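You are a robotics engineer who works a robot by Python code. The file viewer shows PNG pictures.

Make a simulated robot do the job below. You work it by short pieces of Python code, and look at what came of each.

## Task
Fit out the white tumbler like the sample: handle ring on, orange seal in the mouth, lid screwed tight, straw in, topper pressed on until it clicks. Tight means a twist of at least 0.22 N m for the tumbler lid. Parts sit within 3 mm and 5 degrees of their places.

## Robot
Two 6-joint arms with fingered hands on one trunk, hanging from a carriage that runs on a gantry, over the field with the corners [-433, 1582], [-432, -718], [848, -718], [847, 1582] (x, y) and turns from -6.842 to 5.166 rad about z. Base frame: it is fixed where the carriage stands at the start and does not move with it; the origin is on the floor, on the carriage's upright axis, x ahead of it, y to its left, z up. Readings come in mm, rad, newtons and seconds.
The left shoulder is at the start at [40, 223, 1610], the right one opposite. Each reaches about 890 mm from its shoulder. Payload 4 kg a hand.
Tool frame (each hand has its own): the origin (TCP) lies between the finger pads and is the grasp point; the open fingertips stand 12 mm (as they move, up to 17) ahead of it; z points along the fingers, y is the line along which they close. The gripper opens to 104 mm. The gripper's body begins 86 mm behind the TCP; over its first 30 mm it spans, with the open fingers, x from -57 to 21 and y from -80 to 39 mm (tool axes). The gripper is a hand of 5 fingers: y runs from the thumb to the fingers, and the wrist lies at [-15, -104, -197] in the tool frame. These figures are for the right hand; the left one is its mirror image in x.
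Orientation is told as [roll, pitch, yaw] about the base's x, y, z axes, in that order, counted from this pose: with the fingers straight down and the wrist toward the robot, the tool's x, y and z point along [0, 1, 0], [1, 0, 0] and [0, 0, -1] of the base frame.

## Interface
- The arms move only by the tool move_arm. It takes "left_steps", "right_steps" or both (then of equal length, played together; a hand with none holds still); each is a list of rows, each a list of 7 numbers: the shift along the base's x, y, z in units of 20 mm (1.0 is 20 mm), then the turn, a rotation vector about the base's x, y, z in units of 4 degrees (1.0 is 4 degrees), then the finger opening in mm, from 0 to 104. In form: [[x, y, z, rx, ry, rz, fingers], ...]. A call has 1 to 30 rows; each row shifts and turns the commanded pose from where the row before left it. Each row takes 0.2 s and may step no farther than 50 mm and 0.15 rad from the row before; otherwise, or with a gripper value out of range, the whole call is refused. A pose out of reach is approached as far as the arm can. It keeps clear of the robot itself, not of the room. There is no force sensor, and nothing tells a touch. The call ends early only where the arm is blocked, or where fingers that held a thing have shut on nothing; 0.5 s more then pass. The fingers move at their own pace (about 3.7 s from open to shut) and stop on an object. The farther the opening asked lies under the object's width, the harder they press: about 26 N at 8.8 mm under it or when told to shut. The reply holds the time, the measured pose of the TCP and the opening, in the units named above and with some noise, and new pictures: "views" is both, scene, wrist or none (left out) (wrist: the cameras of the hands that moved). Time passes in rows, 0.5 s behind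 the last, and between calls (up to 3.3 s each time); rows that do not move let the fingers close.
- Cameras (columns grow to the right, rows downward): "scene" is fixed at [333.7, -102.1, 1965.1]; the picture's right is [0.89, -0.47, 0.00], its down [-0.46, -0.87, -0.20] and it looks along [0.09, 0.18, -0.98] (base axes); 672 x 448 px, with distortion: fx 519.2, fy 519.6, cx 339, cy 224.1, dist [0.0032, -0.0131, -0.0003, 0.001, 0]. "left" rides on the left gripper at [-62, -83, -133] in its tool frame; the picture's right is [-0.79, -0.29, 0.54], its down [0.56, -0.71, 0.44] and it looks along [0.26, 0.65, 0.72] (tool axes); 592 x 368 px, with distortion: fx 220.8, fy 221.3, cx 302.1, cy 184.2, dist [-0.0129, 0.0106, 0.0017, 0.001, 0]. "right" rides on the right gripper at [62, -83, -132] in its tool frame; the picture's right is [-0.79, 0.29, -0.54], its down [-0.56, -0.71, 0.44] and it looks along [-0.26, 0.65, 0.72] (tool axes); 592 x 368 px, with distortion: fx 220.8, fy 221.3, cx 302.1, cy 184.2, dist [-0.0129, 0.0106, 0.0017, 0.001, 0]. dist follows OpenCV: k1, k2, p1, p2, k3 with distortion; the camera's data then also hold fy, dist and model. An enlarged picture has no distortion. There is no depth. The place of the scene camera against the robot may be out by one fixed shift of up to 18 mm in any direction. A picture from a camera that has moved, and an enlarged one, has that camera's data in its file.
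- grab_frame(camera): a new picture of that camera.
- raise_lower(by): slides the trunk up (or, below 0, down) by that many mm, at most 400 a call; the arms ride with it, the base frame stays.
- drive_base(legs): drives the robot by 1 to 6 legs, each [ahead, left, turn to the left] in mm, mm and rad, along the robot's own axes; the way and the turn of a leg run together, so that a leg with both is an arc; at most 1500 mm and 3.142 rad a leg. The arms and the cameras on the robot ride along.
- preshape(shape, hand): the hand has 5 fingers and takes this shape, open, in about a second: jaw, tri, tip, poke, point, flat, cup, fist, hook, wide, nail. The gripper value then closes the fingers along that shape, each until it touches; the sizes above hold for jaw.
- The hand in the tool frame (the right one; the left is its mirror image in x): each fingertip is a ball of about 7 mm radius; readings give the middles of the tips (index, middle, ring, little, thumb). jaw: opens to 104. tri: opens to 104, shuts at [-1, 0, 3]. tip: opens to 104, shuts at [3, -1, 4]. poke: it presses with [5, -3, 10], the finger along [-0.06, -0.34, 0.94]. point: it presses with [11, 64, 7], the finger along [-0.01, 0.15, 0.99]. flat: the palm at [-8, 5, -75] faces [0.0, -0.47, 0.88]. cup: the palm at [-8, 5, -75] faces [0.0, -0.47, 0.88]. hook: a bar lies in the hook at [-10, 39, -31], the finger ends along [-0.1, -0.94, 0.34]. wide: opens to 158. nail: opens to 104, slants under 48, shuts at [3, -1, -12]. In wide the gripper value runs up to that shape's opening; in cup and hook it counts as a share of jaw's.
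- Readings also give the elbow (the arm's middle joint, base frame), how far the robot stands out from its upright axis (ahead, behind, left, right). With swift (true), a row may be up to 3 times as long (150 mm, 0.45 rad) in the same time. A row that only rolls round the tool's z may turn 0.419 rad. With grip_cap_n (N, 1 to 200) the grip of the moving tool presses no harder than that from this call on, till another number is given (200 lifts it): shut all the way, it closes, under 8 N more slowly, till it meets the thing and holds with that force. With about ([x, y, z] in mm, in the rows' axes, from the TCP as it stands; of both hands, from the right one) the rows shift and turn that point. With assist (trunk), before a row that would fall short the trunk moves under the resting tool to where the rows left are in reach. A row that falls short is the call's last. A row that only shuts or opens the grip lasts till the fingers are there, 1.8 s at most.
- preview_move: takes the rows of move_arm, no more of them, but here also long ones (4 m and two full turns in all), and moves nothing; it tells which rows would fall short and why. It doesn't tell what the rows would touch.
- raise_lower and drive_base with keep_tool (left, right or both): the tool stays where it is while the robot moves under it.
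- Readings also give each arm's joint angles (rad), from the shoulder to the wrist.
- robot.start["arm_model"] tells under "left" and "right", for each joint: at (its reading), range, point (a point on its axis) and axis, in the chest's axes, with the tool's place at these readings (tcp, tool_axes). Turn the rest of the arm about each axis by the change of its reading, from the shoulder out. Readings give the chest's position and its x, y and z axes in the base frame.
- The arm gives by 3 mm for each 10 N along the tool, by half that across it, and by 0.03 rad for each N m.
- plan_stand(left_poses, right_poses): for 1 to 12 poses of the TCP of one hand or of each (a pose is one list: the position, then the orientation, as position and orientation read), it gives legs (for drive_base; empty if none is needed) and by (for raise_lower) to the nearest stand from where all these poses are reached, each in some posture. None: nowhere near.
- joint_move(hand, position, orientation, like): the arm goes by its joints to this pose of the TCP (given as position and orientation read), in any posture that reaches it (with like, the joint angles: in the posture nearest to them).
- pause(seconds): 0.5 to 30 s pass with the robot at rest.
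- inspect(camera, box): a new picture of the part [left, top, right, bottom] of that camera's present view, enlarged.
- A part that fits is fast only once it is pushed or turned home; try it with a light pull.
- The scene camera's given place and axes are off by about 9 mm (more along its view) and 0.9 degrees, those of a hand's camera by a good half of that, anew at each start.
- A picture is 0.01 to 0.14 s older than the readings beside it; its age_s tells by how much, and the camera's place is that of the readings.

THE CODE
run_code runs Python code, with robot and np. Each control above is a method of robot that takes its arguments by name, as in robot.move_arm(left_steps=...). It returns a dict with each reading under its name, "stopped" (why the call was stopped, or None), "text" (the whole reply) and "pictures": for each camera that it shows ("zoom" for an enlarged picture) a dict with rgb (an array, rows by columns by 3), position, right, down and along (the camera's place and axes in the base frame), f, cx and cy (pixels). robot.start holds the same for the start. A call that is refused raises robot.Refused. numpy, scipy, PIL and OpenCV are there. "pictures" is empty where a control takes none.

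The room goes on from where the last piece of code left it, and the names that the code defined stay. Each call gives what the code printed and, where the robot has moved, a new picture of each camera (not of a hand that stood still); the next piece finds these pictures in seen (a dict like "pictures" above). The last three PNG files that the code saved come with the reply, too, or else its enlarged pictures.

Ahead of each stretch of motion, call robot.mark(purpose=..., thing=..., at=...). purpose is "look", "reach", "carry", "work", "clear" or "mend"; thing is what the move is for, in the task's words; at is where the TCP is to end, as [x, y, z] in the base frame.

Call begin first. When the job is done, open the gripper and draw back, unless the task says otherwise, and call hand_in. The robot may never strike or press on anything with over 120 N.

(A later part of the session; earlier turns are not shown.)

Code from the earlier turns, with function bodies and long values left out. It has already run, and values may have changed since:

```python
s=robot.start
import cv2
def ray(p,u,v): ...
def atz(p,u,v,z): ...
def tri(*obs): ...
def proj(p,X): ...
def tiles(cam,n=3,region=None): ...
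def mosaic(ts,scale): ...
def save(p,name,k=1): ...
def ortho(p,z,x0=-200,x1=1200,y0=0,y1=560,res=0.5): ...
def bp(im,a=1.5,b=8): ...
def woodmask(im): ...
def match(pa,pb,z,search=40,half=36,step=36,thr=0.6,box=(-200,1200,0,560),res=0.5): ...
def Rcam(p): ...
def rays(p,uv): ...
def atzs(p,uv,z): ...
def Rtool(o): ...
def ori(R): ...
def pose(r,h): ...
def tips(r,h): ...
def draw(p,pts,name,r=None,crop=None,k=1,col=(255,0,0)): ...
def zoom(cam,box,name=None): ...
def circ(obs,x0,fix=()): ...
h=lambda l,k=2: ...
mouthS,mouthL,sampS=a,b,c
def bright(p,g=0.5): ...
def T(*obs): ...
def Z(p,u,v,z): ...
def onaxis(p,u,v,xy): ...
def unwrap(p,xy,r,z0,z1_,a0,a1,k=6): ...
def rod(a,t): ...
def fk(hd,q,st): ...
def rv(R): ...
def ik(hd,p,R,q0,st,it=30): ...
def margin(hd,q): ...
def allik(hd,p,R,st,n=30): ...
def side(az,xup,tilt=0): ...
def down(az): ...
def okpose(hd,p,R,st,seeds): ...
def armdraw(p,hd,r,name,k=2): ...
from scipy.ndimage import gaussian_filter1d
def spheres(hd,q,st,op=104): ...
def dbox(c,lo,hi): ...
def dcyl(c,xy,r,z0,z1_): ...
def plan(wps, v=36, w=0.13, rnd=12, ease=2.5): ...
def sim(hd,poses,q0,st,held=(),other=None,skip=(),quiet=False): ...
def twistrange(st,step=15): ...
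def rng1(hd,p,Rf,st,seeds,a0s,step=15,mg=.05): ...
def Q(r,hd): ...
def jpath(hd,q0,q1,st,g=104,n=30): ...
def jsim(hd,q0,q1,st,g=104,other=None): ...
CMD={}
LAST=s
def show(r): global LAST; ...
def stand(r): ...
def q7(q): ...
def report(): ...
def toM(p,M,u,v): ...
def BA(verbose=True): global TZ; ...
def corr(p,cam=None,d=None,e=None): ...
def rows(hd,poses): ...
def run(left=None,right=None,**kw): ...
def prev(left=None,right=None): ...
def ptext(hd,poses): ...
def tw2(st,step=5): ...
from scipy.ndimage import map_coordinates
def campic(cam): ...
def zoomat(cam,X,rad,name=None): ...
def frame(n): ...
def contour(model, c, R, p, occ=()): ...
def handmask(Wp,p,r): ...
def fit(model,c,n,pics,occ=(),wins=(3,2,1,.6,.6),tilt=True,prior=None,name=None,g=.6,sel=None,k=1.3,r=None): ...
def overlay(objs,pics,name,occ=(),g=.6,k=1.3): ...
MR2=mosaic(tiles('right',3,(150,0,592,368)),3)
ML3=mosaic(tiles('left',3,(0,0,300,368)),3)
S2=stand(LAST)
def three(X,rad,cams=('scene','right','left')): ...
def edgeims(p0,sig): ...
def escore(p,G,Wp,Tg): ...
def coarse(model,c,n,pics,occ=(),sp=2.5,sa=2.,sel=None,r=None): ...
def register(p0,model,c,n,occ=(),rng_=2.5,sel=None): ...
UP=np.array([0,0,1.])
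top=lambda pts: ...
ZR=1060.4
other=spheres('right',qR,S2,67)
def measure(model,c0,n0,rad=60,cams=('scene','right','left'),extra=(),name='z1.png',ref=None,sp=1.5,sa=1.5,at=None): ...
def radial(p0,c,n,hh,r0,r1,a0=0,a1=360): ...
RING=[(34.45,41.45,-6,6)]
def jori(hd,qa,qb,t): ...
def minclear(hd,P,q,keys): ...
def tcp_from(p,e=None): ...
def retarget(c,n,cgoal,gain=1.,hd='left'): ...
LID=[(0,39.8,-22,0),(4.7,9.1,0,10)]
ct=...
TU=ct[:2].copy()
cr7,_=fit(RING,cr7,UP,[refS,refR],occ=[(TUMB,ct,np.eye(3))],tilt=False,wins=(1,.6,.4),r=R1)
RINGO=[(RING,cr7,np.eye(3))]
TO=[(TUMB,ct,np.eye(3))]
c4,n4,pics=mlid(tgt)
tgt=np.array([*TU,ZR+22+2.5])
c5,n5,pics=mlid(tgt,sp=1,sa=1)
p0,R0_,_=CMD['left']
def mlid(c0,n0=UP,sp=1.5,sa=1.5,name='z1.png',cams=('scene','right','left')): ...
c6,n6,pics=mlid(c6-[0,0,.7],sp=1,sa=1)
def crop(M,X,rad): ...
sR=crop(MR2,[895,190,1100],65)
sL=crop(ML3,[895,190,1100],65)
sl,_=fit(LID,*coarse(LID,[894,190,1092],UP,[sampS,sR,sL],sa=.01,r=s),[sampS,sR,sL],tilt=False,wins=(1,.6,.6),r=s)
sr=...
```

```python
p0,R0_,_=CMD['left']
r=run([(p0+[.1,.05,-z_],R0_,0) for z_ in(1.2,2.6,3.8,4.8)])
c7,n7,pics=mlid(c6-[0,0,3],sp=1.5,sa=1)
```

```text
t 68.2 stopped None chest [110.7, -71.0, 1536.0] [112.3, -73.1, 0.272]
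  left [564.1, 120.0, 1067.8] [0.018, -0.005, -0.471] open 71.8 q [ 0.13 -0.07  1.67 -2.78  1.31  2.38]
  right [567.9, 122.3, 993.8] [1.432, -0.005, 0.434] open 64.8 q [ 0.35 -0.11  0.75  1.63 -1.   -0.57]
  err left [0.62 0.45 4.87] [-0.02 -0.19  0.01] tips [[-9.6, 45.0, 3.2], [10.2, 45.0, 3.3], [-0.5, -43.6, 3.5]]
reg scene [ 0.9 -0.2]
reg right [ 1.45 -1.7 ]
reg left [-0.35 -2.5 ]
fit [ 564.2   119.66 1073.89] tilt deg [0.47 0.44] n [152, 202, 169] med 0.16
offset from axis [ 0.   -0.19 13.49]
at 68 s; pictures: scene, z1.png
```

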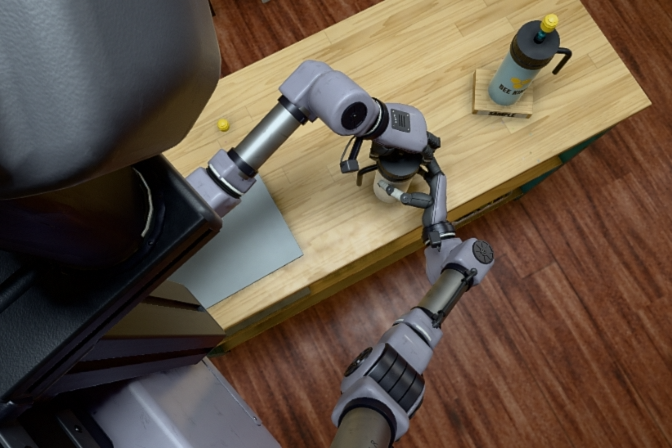

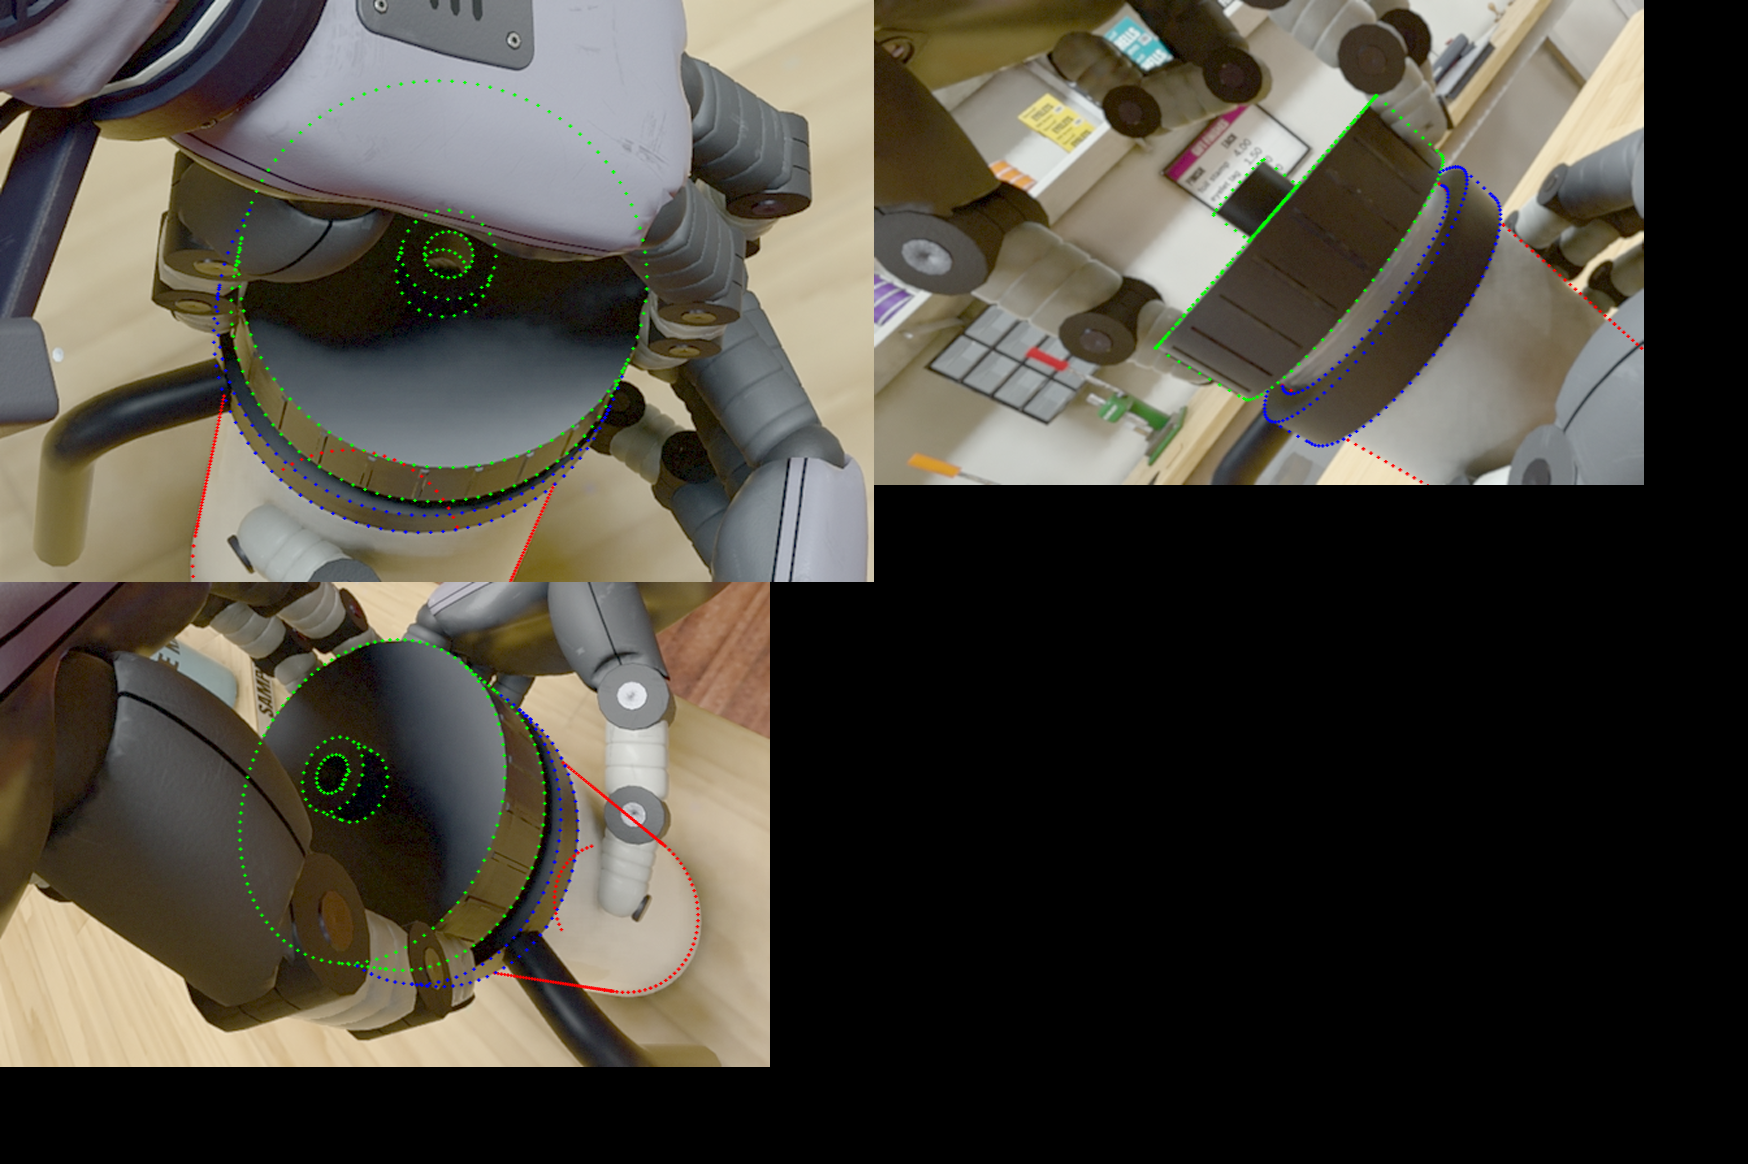

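```python
def turn(deg,dz,off=(0,1.6,0),g=None,step=9.,start=None):
    p0,R0,g0=start or CMD['left'];c=p0+R0@np.array(off,float);g=g0 if g is None else g
    n=1
    while True:
        k=np.arange(n);sp=np.minimum(1,np.minimum(k+1,n-k)/2.2)
        if sp.sum()*step>=abs(deg): break
        n+=1
    out=[]
    for t in np.cumsum(sp)/sp.sum():
        Rz=rod(UP,np.radians(deg)*t);out.append((c+Rz@(p0-c)+[0,0,dz*t],Rz@R0,g))
    return out
P=turn(-95,1.0,step=8.3)
sim('left',P,Q(LAST,'left'),S2,other=other);t=ptext('left',P);print(t)
if t.startswith('every'):
    robot.mark(purpose='work',thing='lid',at=P[-1][0].tolist())
    r=run(P)
    c8,n8,pics=mlid(c7-[0,0,1.2],sp=1.2,sa=1)
```

```text
left 13 rows; margin (0.06, 12, (0.64, -0.08, 0.87, -2.71, 1.95, 0.87)) sv 0.28 maxdq 0.13 end [ 0.64 -0.08  0.87 -2.71  1.95  0.87] 
    {'tumbler': (-10.2, 'itip', 0), 'handle': (6.8, 'itip', 0), 'other': (43.6, 'rtip/fing', 7)}
every row is in reach
t 71.3 stopped None chest [110.7, -71.0, 1535.9] [112.3, -73.1, 0.272]
  left [564.9, 119.7, 1067.5] [0.023, 0.001, -2.128] open 71.3 q [ 0.63 -0.07  0.9  -2.71  1.96  0.87]
  right [568.1, 122.0, 993.9] [1.434, -0.006, 0.431] open 65.0 q [ 0.35 -0.11  0.76  1.63 -1.   -0.56]
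  err left [-0.85 -0.48  3.57] [-0.04 -0.39  0.08] tips [[-9.5, 44.8, 4.1], [10.2, 45.0, 3.3], [-1.3, -42.0, 3.3]]
reg scene [0.75 0.45]
reg right [ 1.65 -0.95]
reg left [-0.85  0.2 ]
fit [ 564.12  120.12 1073.14] tilt deg [-0.1  -0.04] n [71, 108, 158] med 0.15
offset from axis [-0.09  0.27 12.74]
at 71 s; pictures: scene, left, z1.png
```

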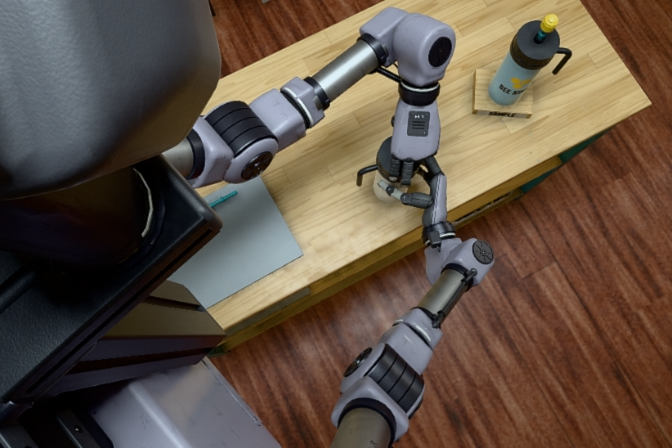

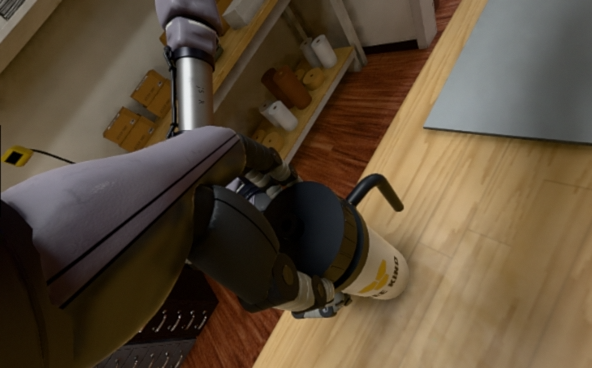

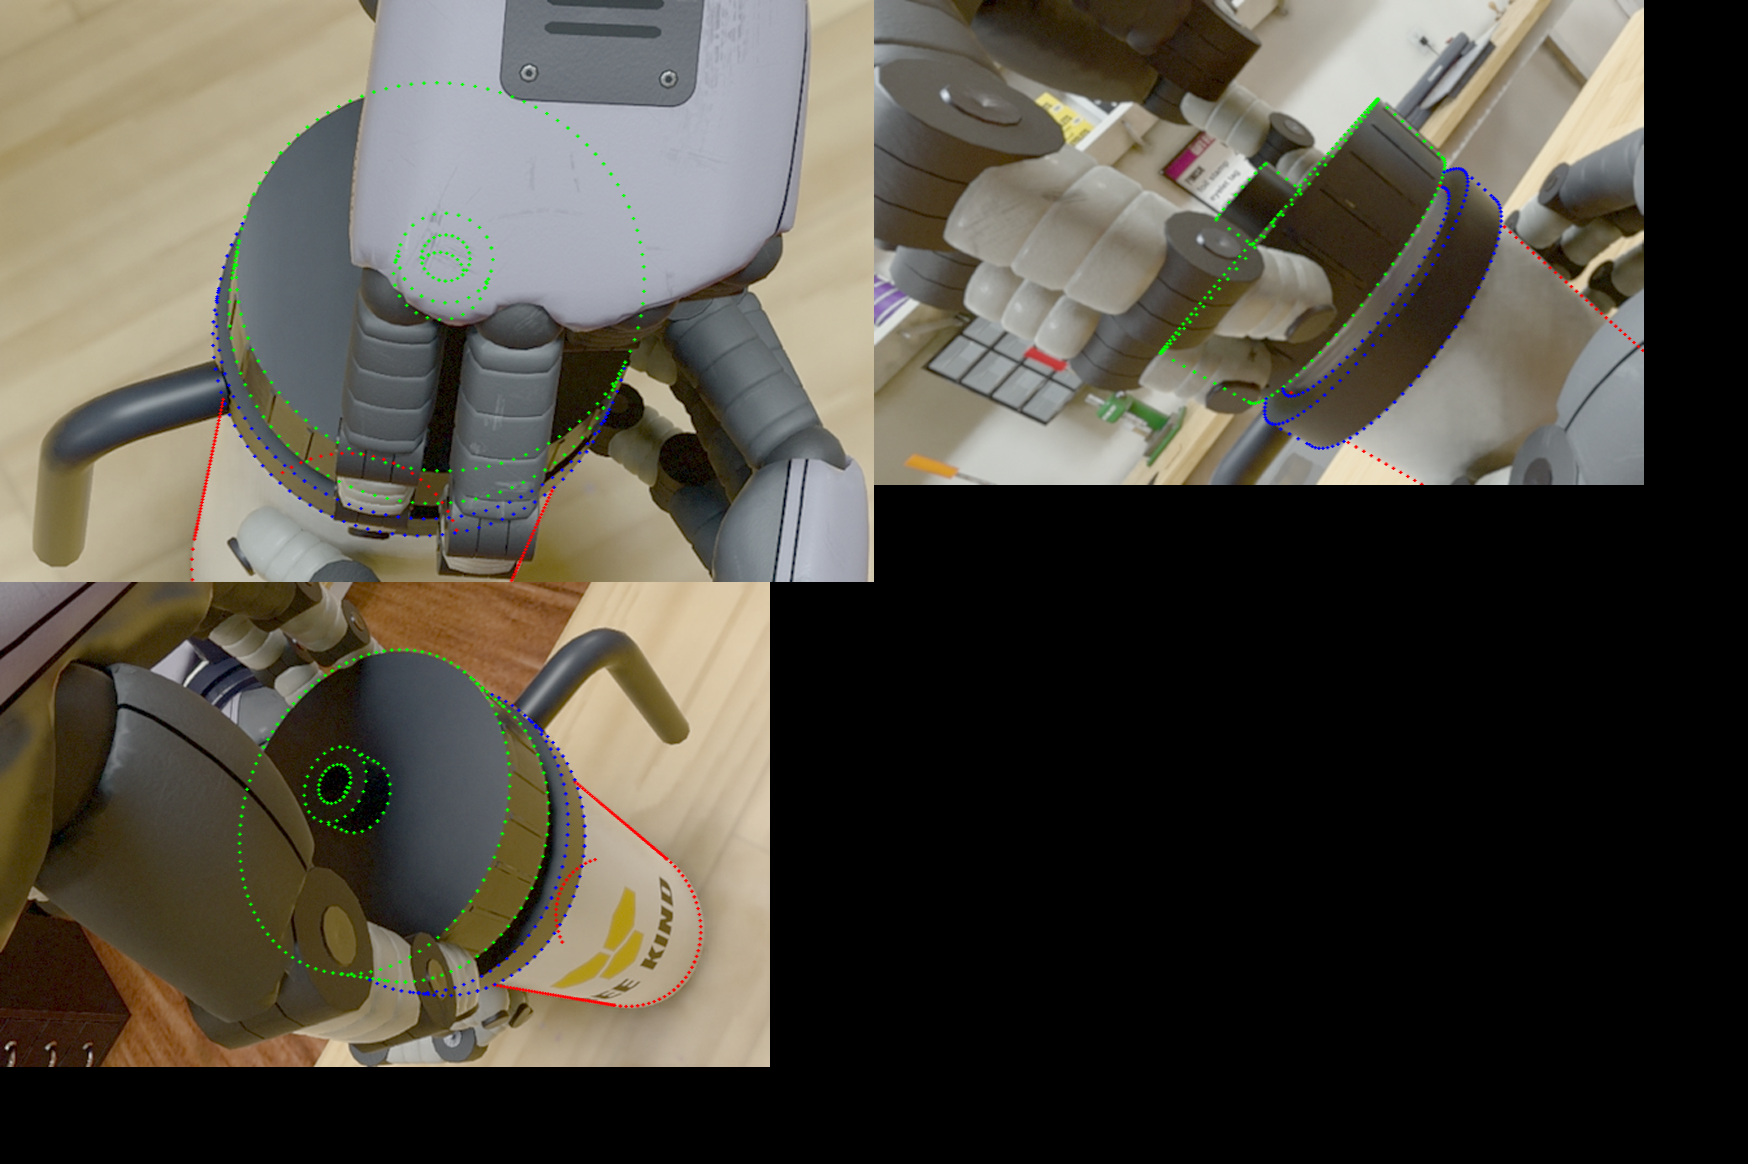

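```python
CAX=(CMD['left'][0]+CMD['left'][1]@[0,1.6,0])[:2];print(CAX)
def lidpose(az,z,g): R=down(az);return (np.r_[CAX,z]-R@[0,1.6,0],R,g)
def arc(a0,a1,z0,z1_,g0,g1=None,step=8.4):
    n=1;g1=g0 if g1 is None else g1
    while True:
        k=np.arange(n);sp=np.minimum(1,np.minimum(k+1,n-k)/2.)
        if sp.sum()*step>=abs(a1-a0): break
        n+=1
    return [lidpose(a0+(a1-a0)*t,z0+(z1_-z0)*t,g0+(g1-g0)*t) for t in np.cumsum(sp)/sp.sum()]
A0,A1=-25,-123
def regrip(a_now,z):
    P=[lidpose(a_now,z,0),lidpose(a_now,z,94)]+arc(a_now,A0,z,z,94)
    return P+[lidpose(A0,z,0)]
def ribs(p0,c):
    p=corr(p0);d=p['position']-c;a0=np.degrees(np.arctan2(d[1],d[0]));A=np.arange(a0-55,a0+55,.1)
    im=np.log(p0['rgb'].astype(float).mean(2)+5);pr=0
    for hh in np.arange(-17,-5,1.):
        W=c+np.c_[40*np.cos(np.radians(A)),40*np.sin(np.radians(A)),0*A+hh];uv=proj(p,W);pr=pr+map_coordinates(im,[uv[:,1],uv[:,0]],order=1)
    ok=handmask(c+np.c_[40*np.cos(np.radians(A)),40*np.sin(np.radians(A)),0*A-10],p,LAST)
    g=np.abs(pr-gaussian_filter1d(pr,8))*ok;g=np.minimum(g,np.percentile(g,97));z=(g*np.exp(1j*np.radians(A)*24)).sum()
    return np.degrees(np.angle(z))/24%15,abs(z)/g.sum()
def lidstate(pics,c):
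    a,qv=ribs(pics[2],c);yaw=np.degrees(ori(tcp_from(pics[2])[1])[2]);b,qb=ribs(pics[1],c)
    print('ribs: world(left cam) %.1f (q %.2f) world(right cam) %.1f (q %.2f) yaw %.1f, in hand %.1f'%(a,qv,b,qb,yaw,(a-yaw)%15))
lidstate(pics,c8)
z=CMD['left'][0][2]+2.3
P=regrip(-122,z)+arc(A0,A1,z,z-1.3,0);print(len(P))
t=ptext('left',P);print(t)
if t.startswith('every'):
    r=run(P)
    c9,n9,pics=mlid(c8-[0,0,1],sp=1,sa=.7);lidstate(pics,c9)
```

```text
[564.91 118.82]
ribs: world(left cam) 6.0 (q 0.63) world(right cam) 7.8 (q 0.67) yaw -121.9, in hand 7.9
29
every row is in reach
t 80.2 stopped None chest [110.5, -71.1, 1535.9] [112.3, -73.0, 0.272]
  left [565.5, 119.1, 1065.8] [0.0, 0.003, -2.148] open 74.3 q [ 0.65 -0.08  0.87 -2.73  1.97  0.86]
  right [567.0, 120.0, 994.2] [1.435, -0.008, 0.432] open 66.2 q [ 0.35 -0.11  0.76  1.63 -1.01 -0.57]
  err left [-0.28 -1.06  0.87] [ 0.14 -0.09 -0.07] tips [[-10.4, 46.4, 4.9], [10.2, 46.4, 3.9], [-0.1, -42.2, 3.1]]
reg scene [0.05 1.75]
reg right [-0.55  1.5 ]
reg left [-2.7  -3.15]
fit [ 563.8   119.86 1072.72] tilt deg [-1.33 -0.21] n [71, 95, 149] med 0.22
offset from axis [-0.4   0.01 12.32]
ribs: world(left cam) 13.3 (q 0.66) world(right cam) 0.0 (q 0.55) yaw -123.1, in hand 1.5
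at 80 s; pictures: scene, z1.png
```

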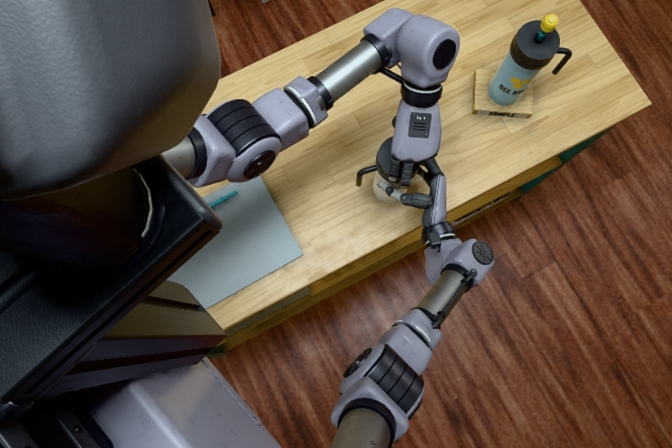

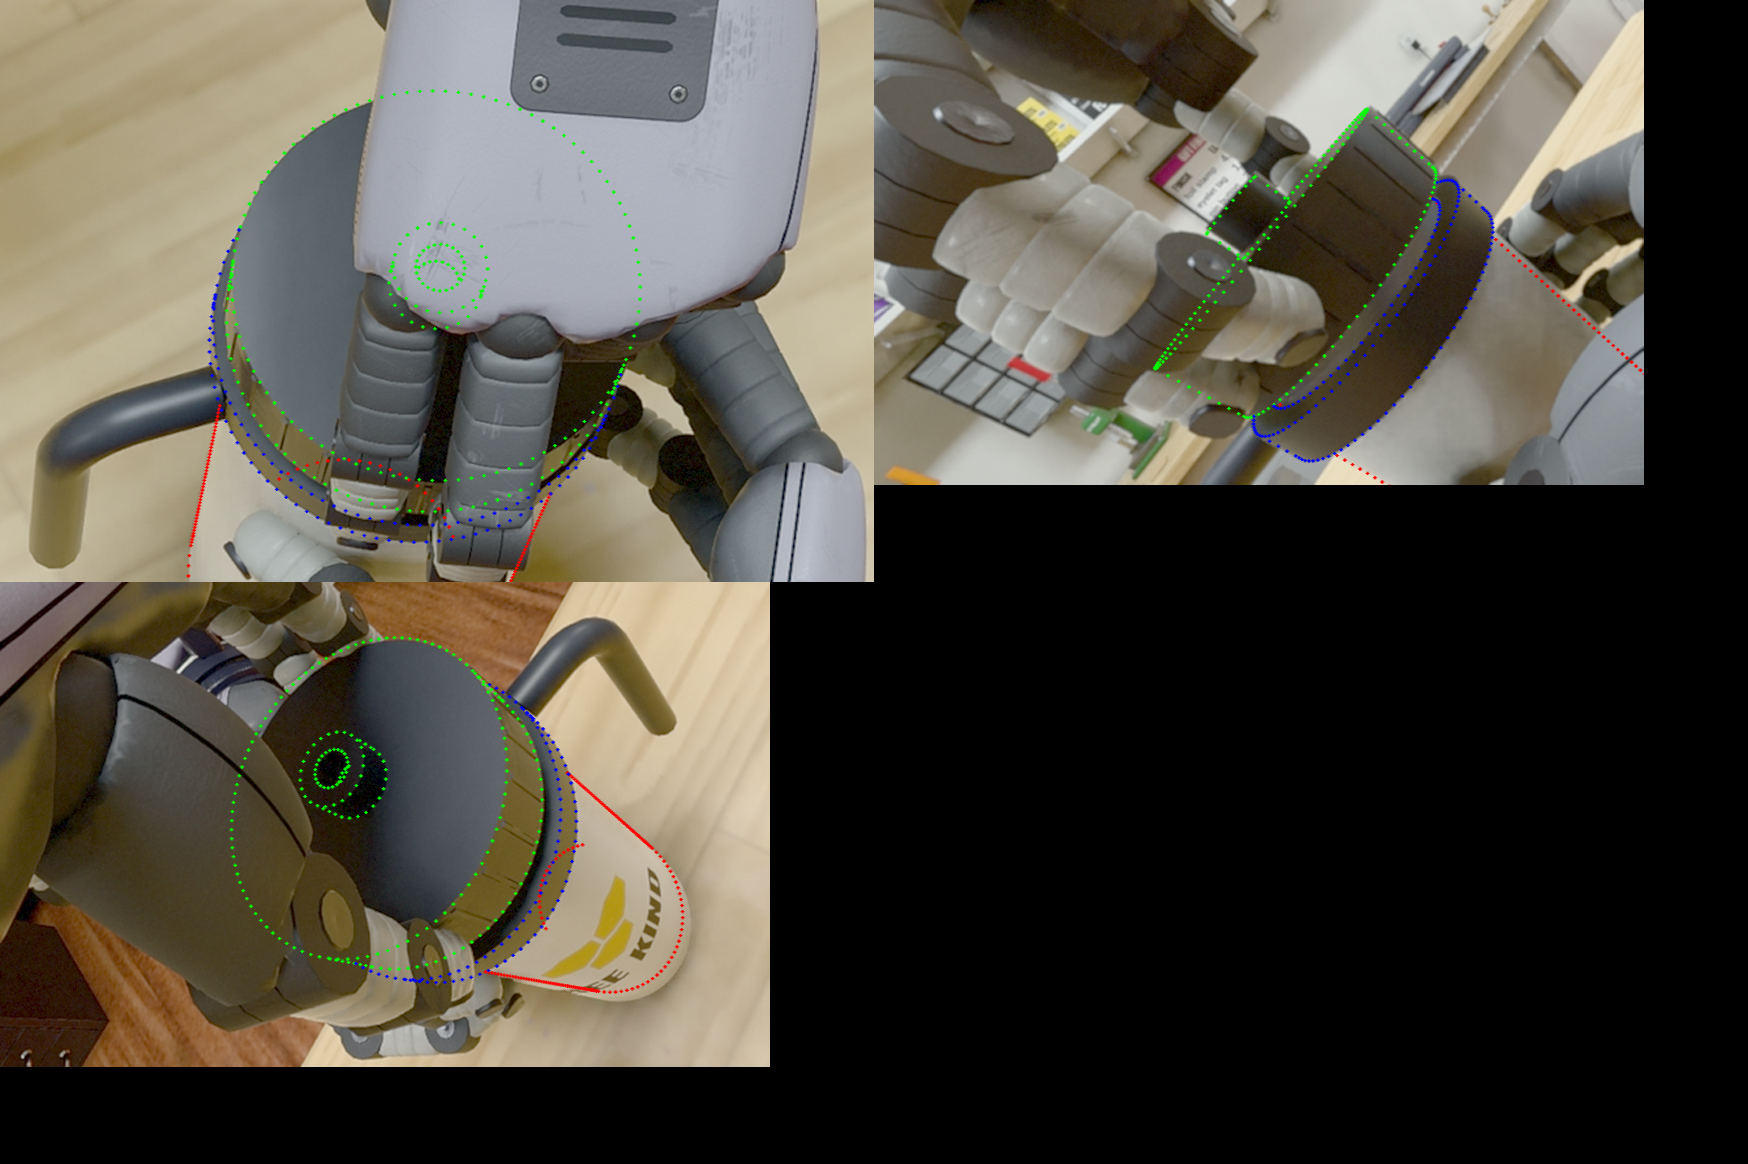

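```python
def gap(p0):
    p=corr(p0);d=p['position'][:2]-TU;a0=np.degrees(np.arctan2(d[1],d[0]));A=np.radians(np.arange(a0+12,a0+45,.5))
    im=np.log(p0['rgb'].astype(float).mean(2)+5);out=[]
    for r_,c_,z0,z1_ in((41.45,cr7,-31,-25),(39.8,ct,-15.5,-7),(9.1,ct,16,26)):
        zz=np.arange(z0,z1_,.05);AA=A if r_>10 else np.radians(np.arange(a0-30,a0+30,2))
        pr=[map_coordinates(im,proj(p,np.c_[c_[0]+r_*np.cos(AA),c_[1]+r_*np.sin(AA),0*AA+ZR+z_])[:,::-1].T,order=1).mean() for z_ in zz]
        g=gaussian_filter1d(np.array(pr),3,order=1);out.append(zz[g.argmin() if r_>10 else g.argmax()])
    print('ring bottom, lid bottom, spout top',np.array(out),'lid top over rim ~',round(out[1]-out[0]-28+22,2),round(out[2]-out[0]-28-10,2))
def logo(p0,name=None):
    im=unwrap(p0,TU,36.8,945,990,30,140,k=6)[30:];hs=cv2.cvtColor(im,cv2.COLOR_RGB2HSV);m=(hs[...,1]>190)&(hs[...,0]>15)&(hs[...,0]<32)&(hs[...,2]>60)
    print('logo at',round(30+np.nonzero(m)[1].mean()/6,1),m.sum())
    if name: save(im,name)
gap(pics[1]);logo(pics[2])
CAX=CAX+[-.3,.9]
z=CMD['left'][0][2]
P=regrip(A1,z)[1:]+arc(A0,A1,z,z-1.0,0);P[0]=(*CMD['left'][:2],94)
t=ptext('left',P);print(t)
if t.startswith('every'):
    r=run(P)
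    c10,n10,pics=mlid(c9-[0,0,1],sp=1,sa=.7);lidstate(pics,c10);gap(pics[1]);logo(pics[2])
```

```text
ring bottom, lid bottom, spout top [-27.95  -9.85  22.65] lid top over rim ~ 12.1 12.6
logo at 78.7 78356
every row is in reach
t 88.8 stopped None chest [110.8, -71.0, 1535.9] [112.3, -73.1, 0.272]
  left [564.3, 121.2, 1065.2] [0.007, 0.002, -2.152] open 77.8 q [ 0.65 -0.08  0.87 -2.73  1.97  0.85]
  right [567.0, 120.3, 994.1] [1.432, -0.01, 0.432] open 63.1 q [ 0.35 -0.11  0.76  1.63 -1.01 -0.57]
  err left [-1.18  0.14  1.27] [-0.12 -0.4  -0.3 ] tips [[-9.5, 47.9, 5.9], [10.2, 46.4, 3.9], [-0.9, -40.9, 3.7]]
reg scene [-0.1  1.3]
reg right [-0.8   1.45]
reg left [-2.85 -2.7 ]
fit [ 564.    119.97 1071.37] tilt deg [-1.    0.07] n [73, 101, 149] med 0.19
offset from axis [-0.2   0.11 10.97]
ribs: world(left cam) 6.8 (q 0.60) world(right cam) 7.6 (q 0.56) yaw -123.4, in hand 10.2
ring bottom, lid bottom, spout top [-27.85 -11.    21.1 ] lid top over rim ~ 10.85 10.95
logo at 79.4 78965
at 89 s; pictures: scene, left, z1.png
```

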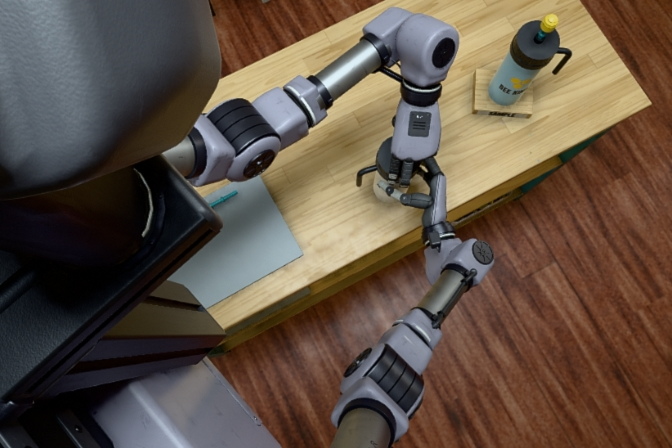

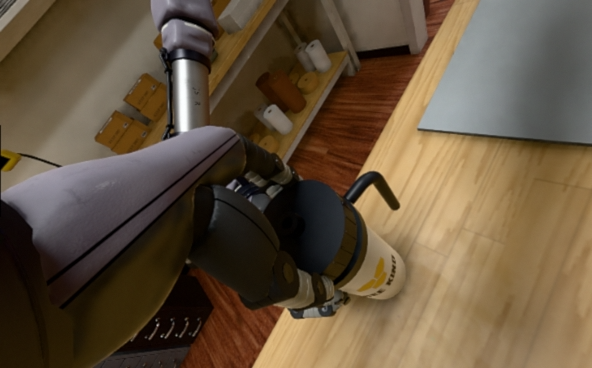

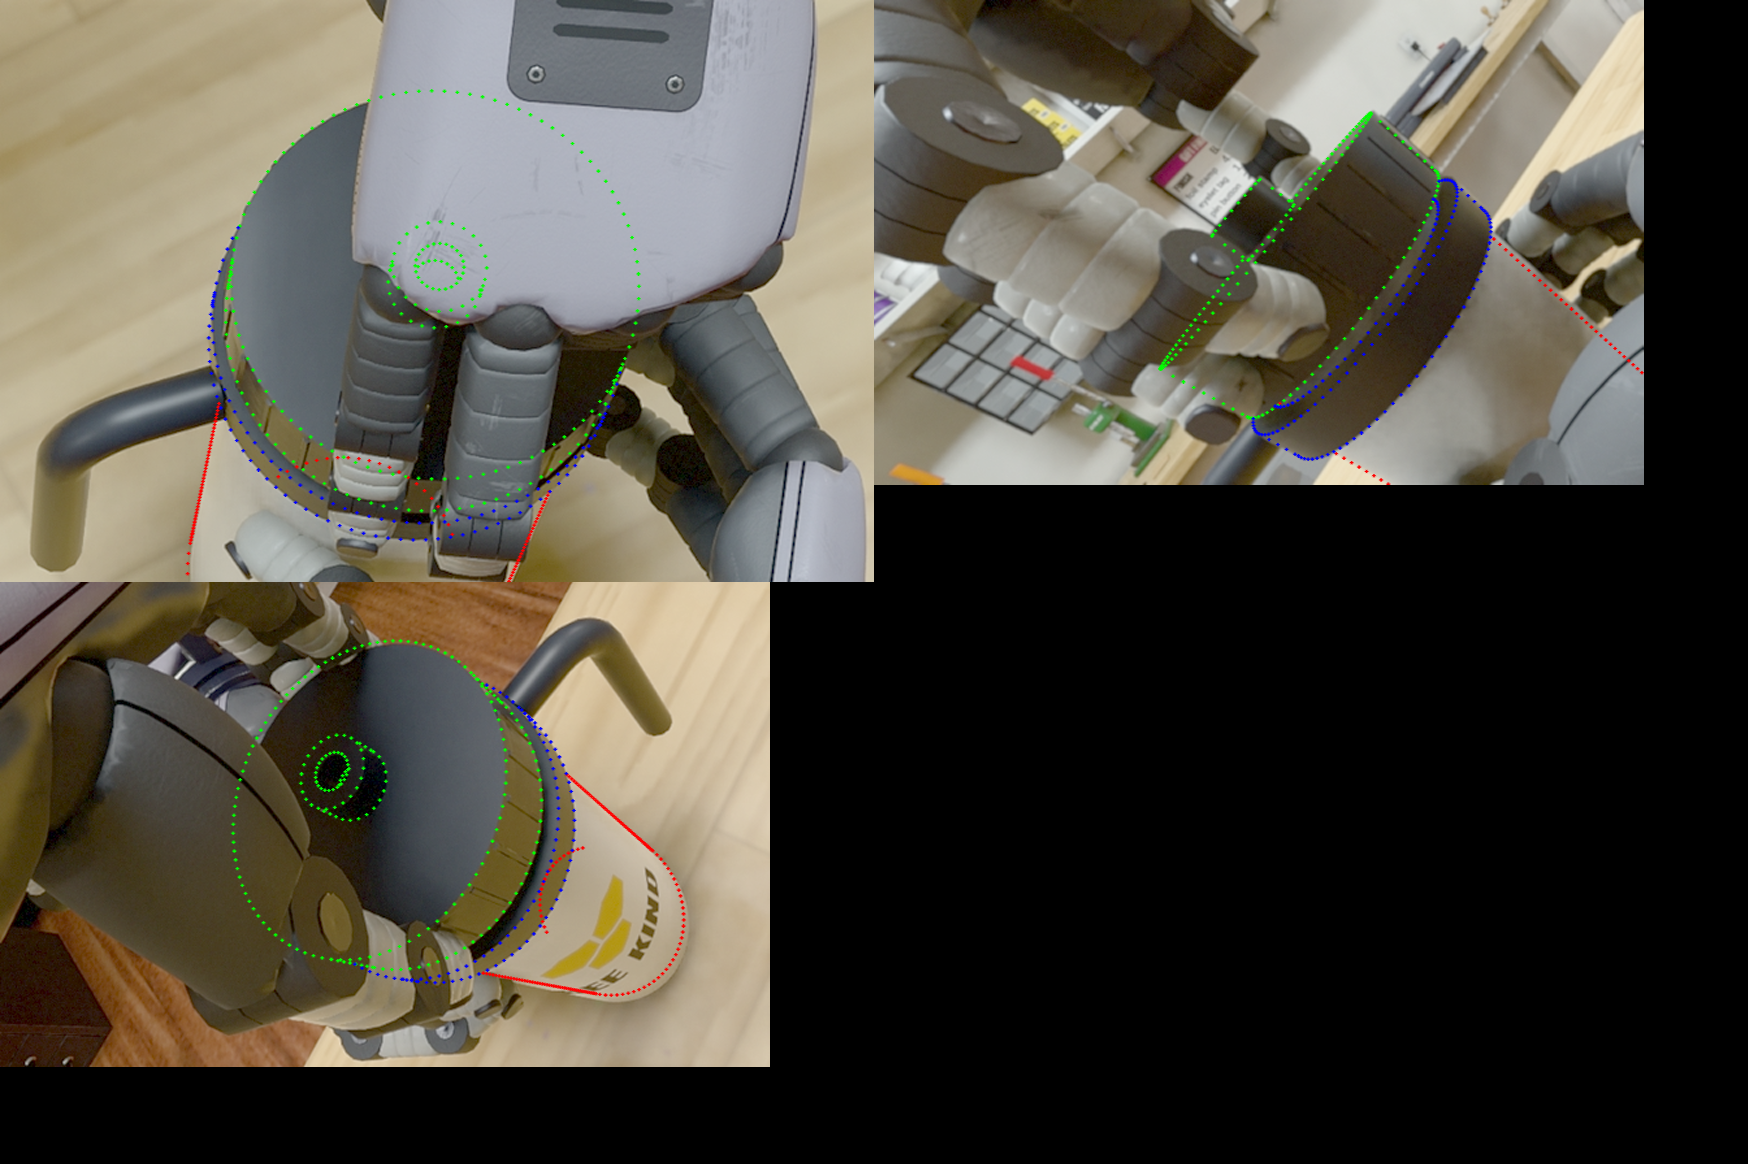

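```python
def watch(c0):
    p=zoomat('right',[*TU,ZR+2],58);register(p,RING,cr7,UP,[(LID,c0,np.eye(3))]+TO,rng_=3.5,sel=lambda q:np.hypot(q[:,0],q[:,1])>40)
    b=ribs(p,c0);print('ribs',np.round(b,2));gap(p);return b[0],p
z=CMD['left'][0][2]
P=regrip(A1,z)[1:];P[0]=(*CMD['left'][:2],94)
r=run(P+arc(A0,-74,z,z-.5,0),grip_cap_n=13)
b1,p=watch(c10-[0,0,.5]);save(bright(p,.5),'z1.png',1.5)
```

```text
t 96.1 stopped None chest [110.6, -71.0, 1536.0] [112.3, -73.0, 0.272]
  left [563.5, 120.8, 1063.5] [0.003, 0.005, -1.29] open 72.0 q [ 0.37 -0.01  1.29 -2.51  1.64  1.64]
  right [568.3, 122.1, 993.6] [1.433, -0.006, 0.429] open 65.0 q [ 0.35 -0.11  0.76  1.63 -1.   -0.57]
  err left [-0.66 -0.46  0.07] [ 0.32 -0.09  0.09] tips [[-10.0, 44.7, 3.8], [10.2, 46.4, 3.9], [0.3, -42.5, 3.0]]
reg right [-0.15  0.55]
ribs [4.79 0.76]
ring bottom, lid bottom, spout top [-27.95 -11.7   20.1 ] lid top over rim ~ 10.25 10.05
at 96 s; pictures: scene, left, z1.png
```

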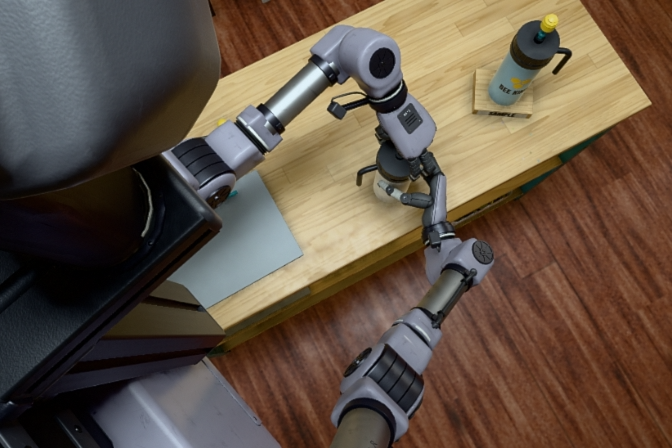

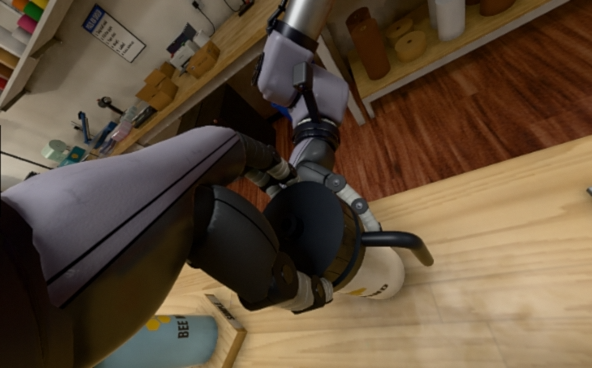

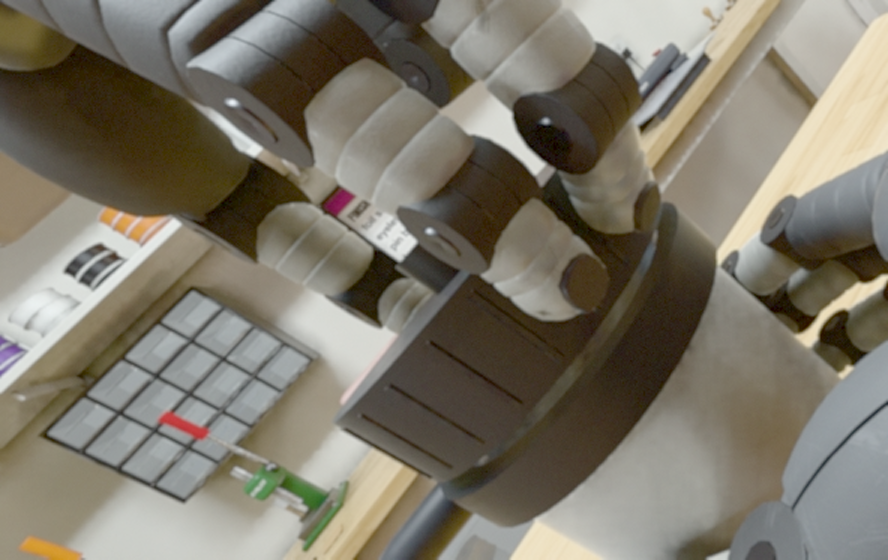

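```python
z=CMD['left'][0][2]
r=run(arc(-74,A1,z,z-.6,0))
c11,n11,pics=mlid(c10-[0,0,1.2],sp=1,sa=.7);lidstate(pics,c11);gap(pics[1]);logo(pics[2])
```

```text
t 98.2 stopped None chest [110.7, -71.1, 1535.9] [112.3, -73.1, 0.272]
  left [564.1, 121.3, 1063.1] [0.0, 0.004, -2.148] open 71.8 q [ 0.65 -0.08  0.87 -2.73  1.97  0.86]
  right [567.9, 122.4, 993.7] [1.433, -0.006, 0.429] open 64.8 q [ 0.35 -0.11  0.76  1.63 -1.   -0.57]
  err left [-1.38  0.24  0.27] [ 0.19 -0.12 -0.07] tips [[-10.0, 44.7, 3.8], [10.0, 44.6, 4.3], [0.3, -42.5, 3.0]]
reg scene [-0.45  0.6 ]
reg right [-1.    1.35]
reg left [-0.75 -2.9 ]
fit [ 564.24  120.   1070.02] tilt deg [-0.71  0.16] n [72, 101, 158] med 0.15
offset from axis [0.04 0.15 9.62]
ribs: world(left cam) 14.2 (q 0.67) world(right cam) 14.6 (q 0.60) yaw -123.1, in hand 2.4
ring bottom, lid bottom, spout top [-27.8  -12.15  19.65] lid top over rim ~ 9.65 9.45
logo at 78.4 79838
at 98 s; pictures: scene, left, z1.png
```

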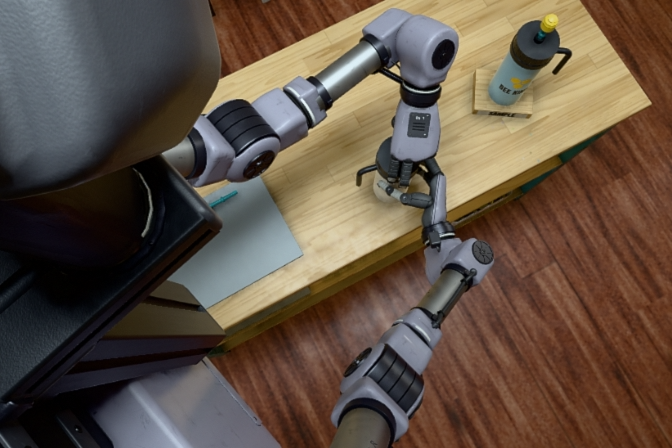

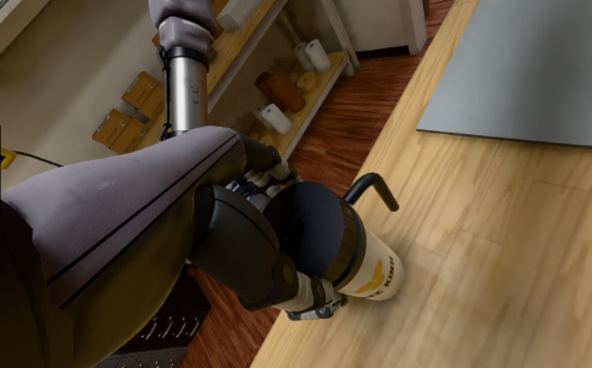

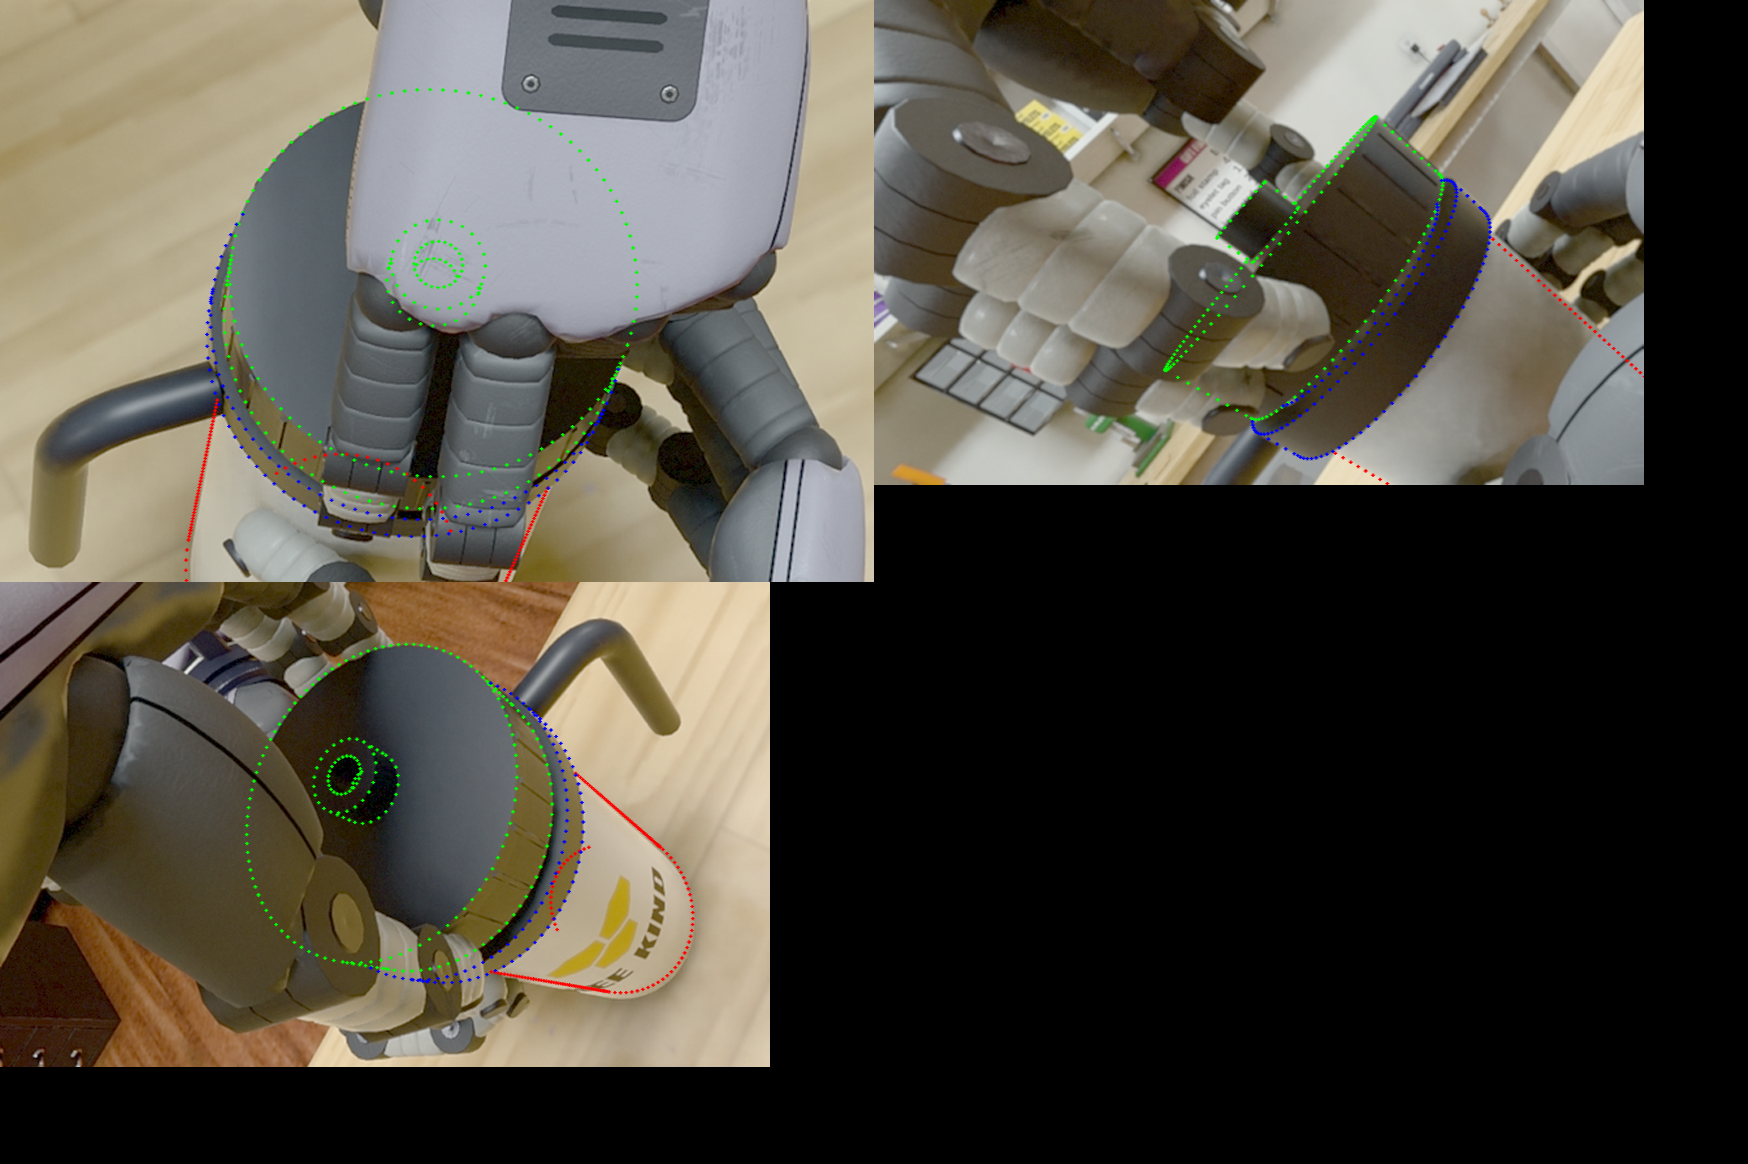

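```python
z=CMD['left'][0][2]
P=regrip(A1,z)[1:]+arc(A0,A1,z,z-1.1,0);P[0]=(*CMD['left'][:2],94)
r=run(P)
c12,n12,pics=mlid(c11-[0,0,1.1],sp=1,sa=.7);lidstate(pics,c12);gap(pics[1]);logo(pics[2])
```

```text
t 106.9 stopped None chest [110.7, -71.0, 1536.0] [112.3, -73.0, 0.272]
  left [565.0, 121.6, 1061.2] [0.006, -0.002, -2.149] open 73.0 q [ 0.65 -0.08  0.85 -2.73  1.96  0.85]
  right [568.0, 122.6, 993.7] [1.433, -0.006, 0.429] open 64.0 q [ 0.35 -0.11  0.76  1.63 -1.   -0.57]
  err left [-0.48  0.54 -0.53] [-0.28 -0.23 -0.13] tips [[-9.9, 45.5, 4.8], [9.5, 46.0, 3.8], [0.3, -42.5, 3.0]]
reg scene [-0.25  0.3 ]
reg right [-0.9   1.05]
reg left [-1.2  -1.15]
fit [ 564.01  120.07 1068.72] tilt deg [-0.66  0.27] n [72, 105, 158] med 0.14
offset from axis [-0.19  0.22  8.32]
ribs: world(left cam) 7.2 (q 0.70) world(right cam) 7.5 (q 0.66) yaw -123.1, in hand 10.3
ring bottom, lid bottom, spout top [-27.85 -11.25  18.25] lid top over rim ~ 10.6 8.1
logo at 81.3 77445
at 107 s; pictures: scene, z1.png
```

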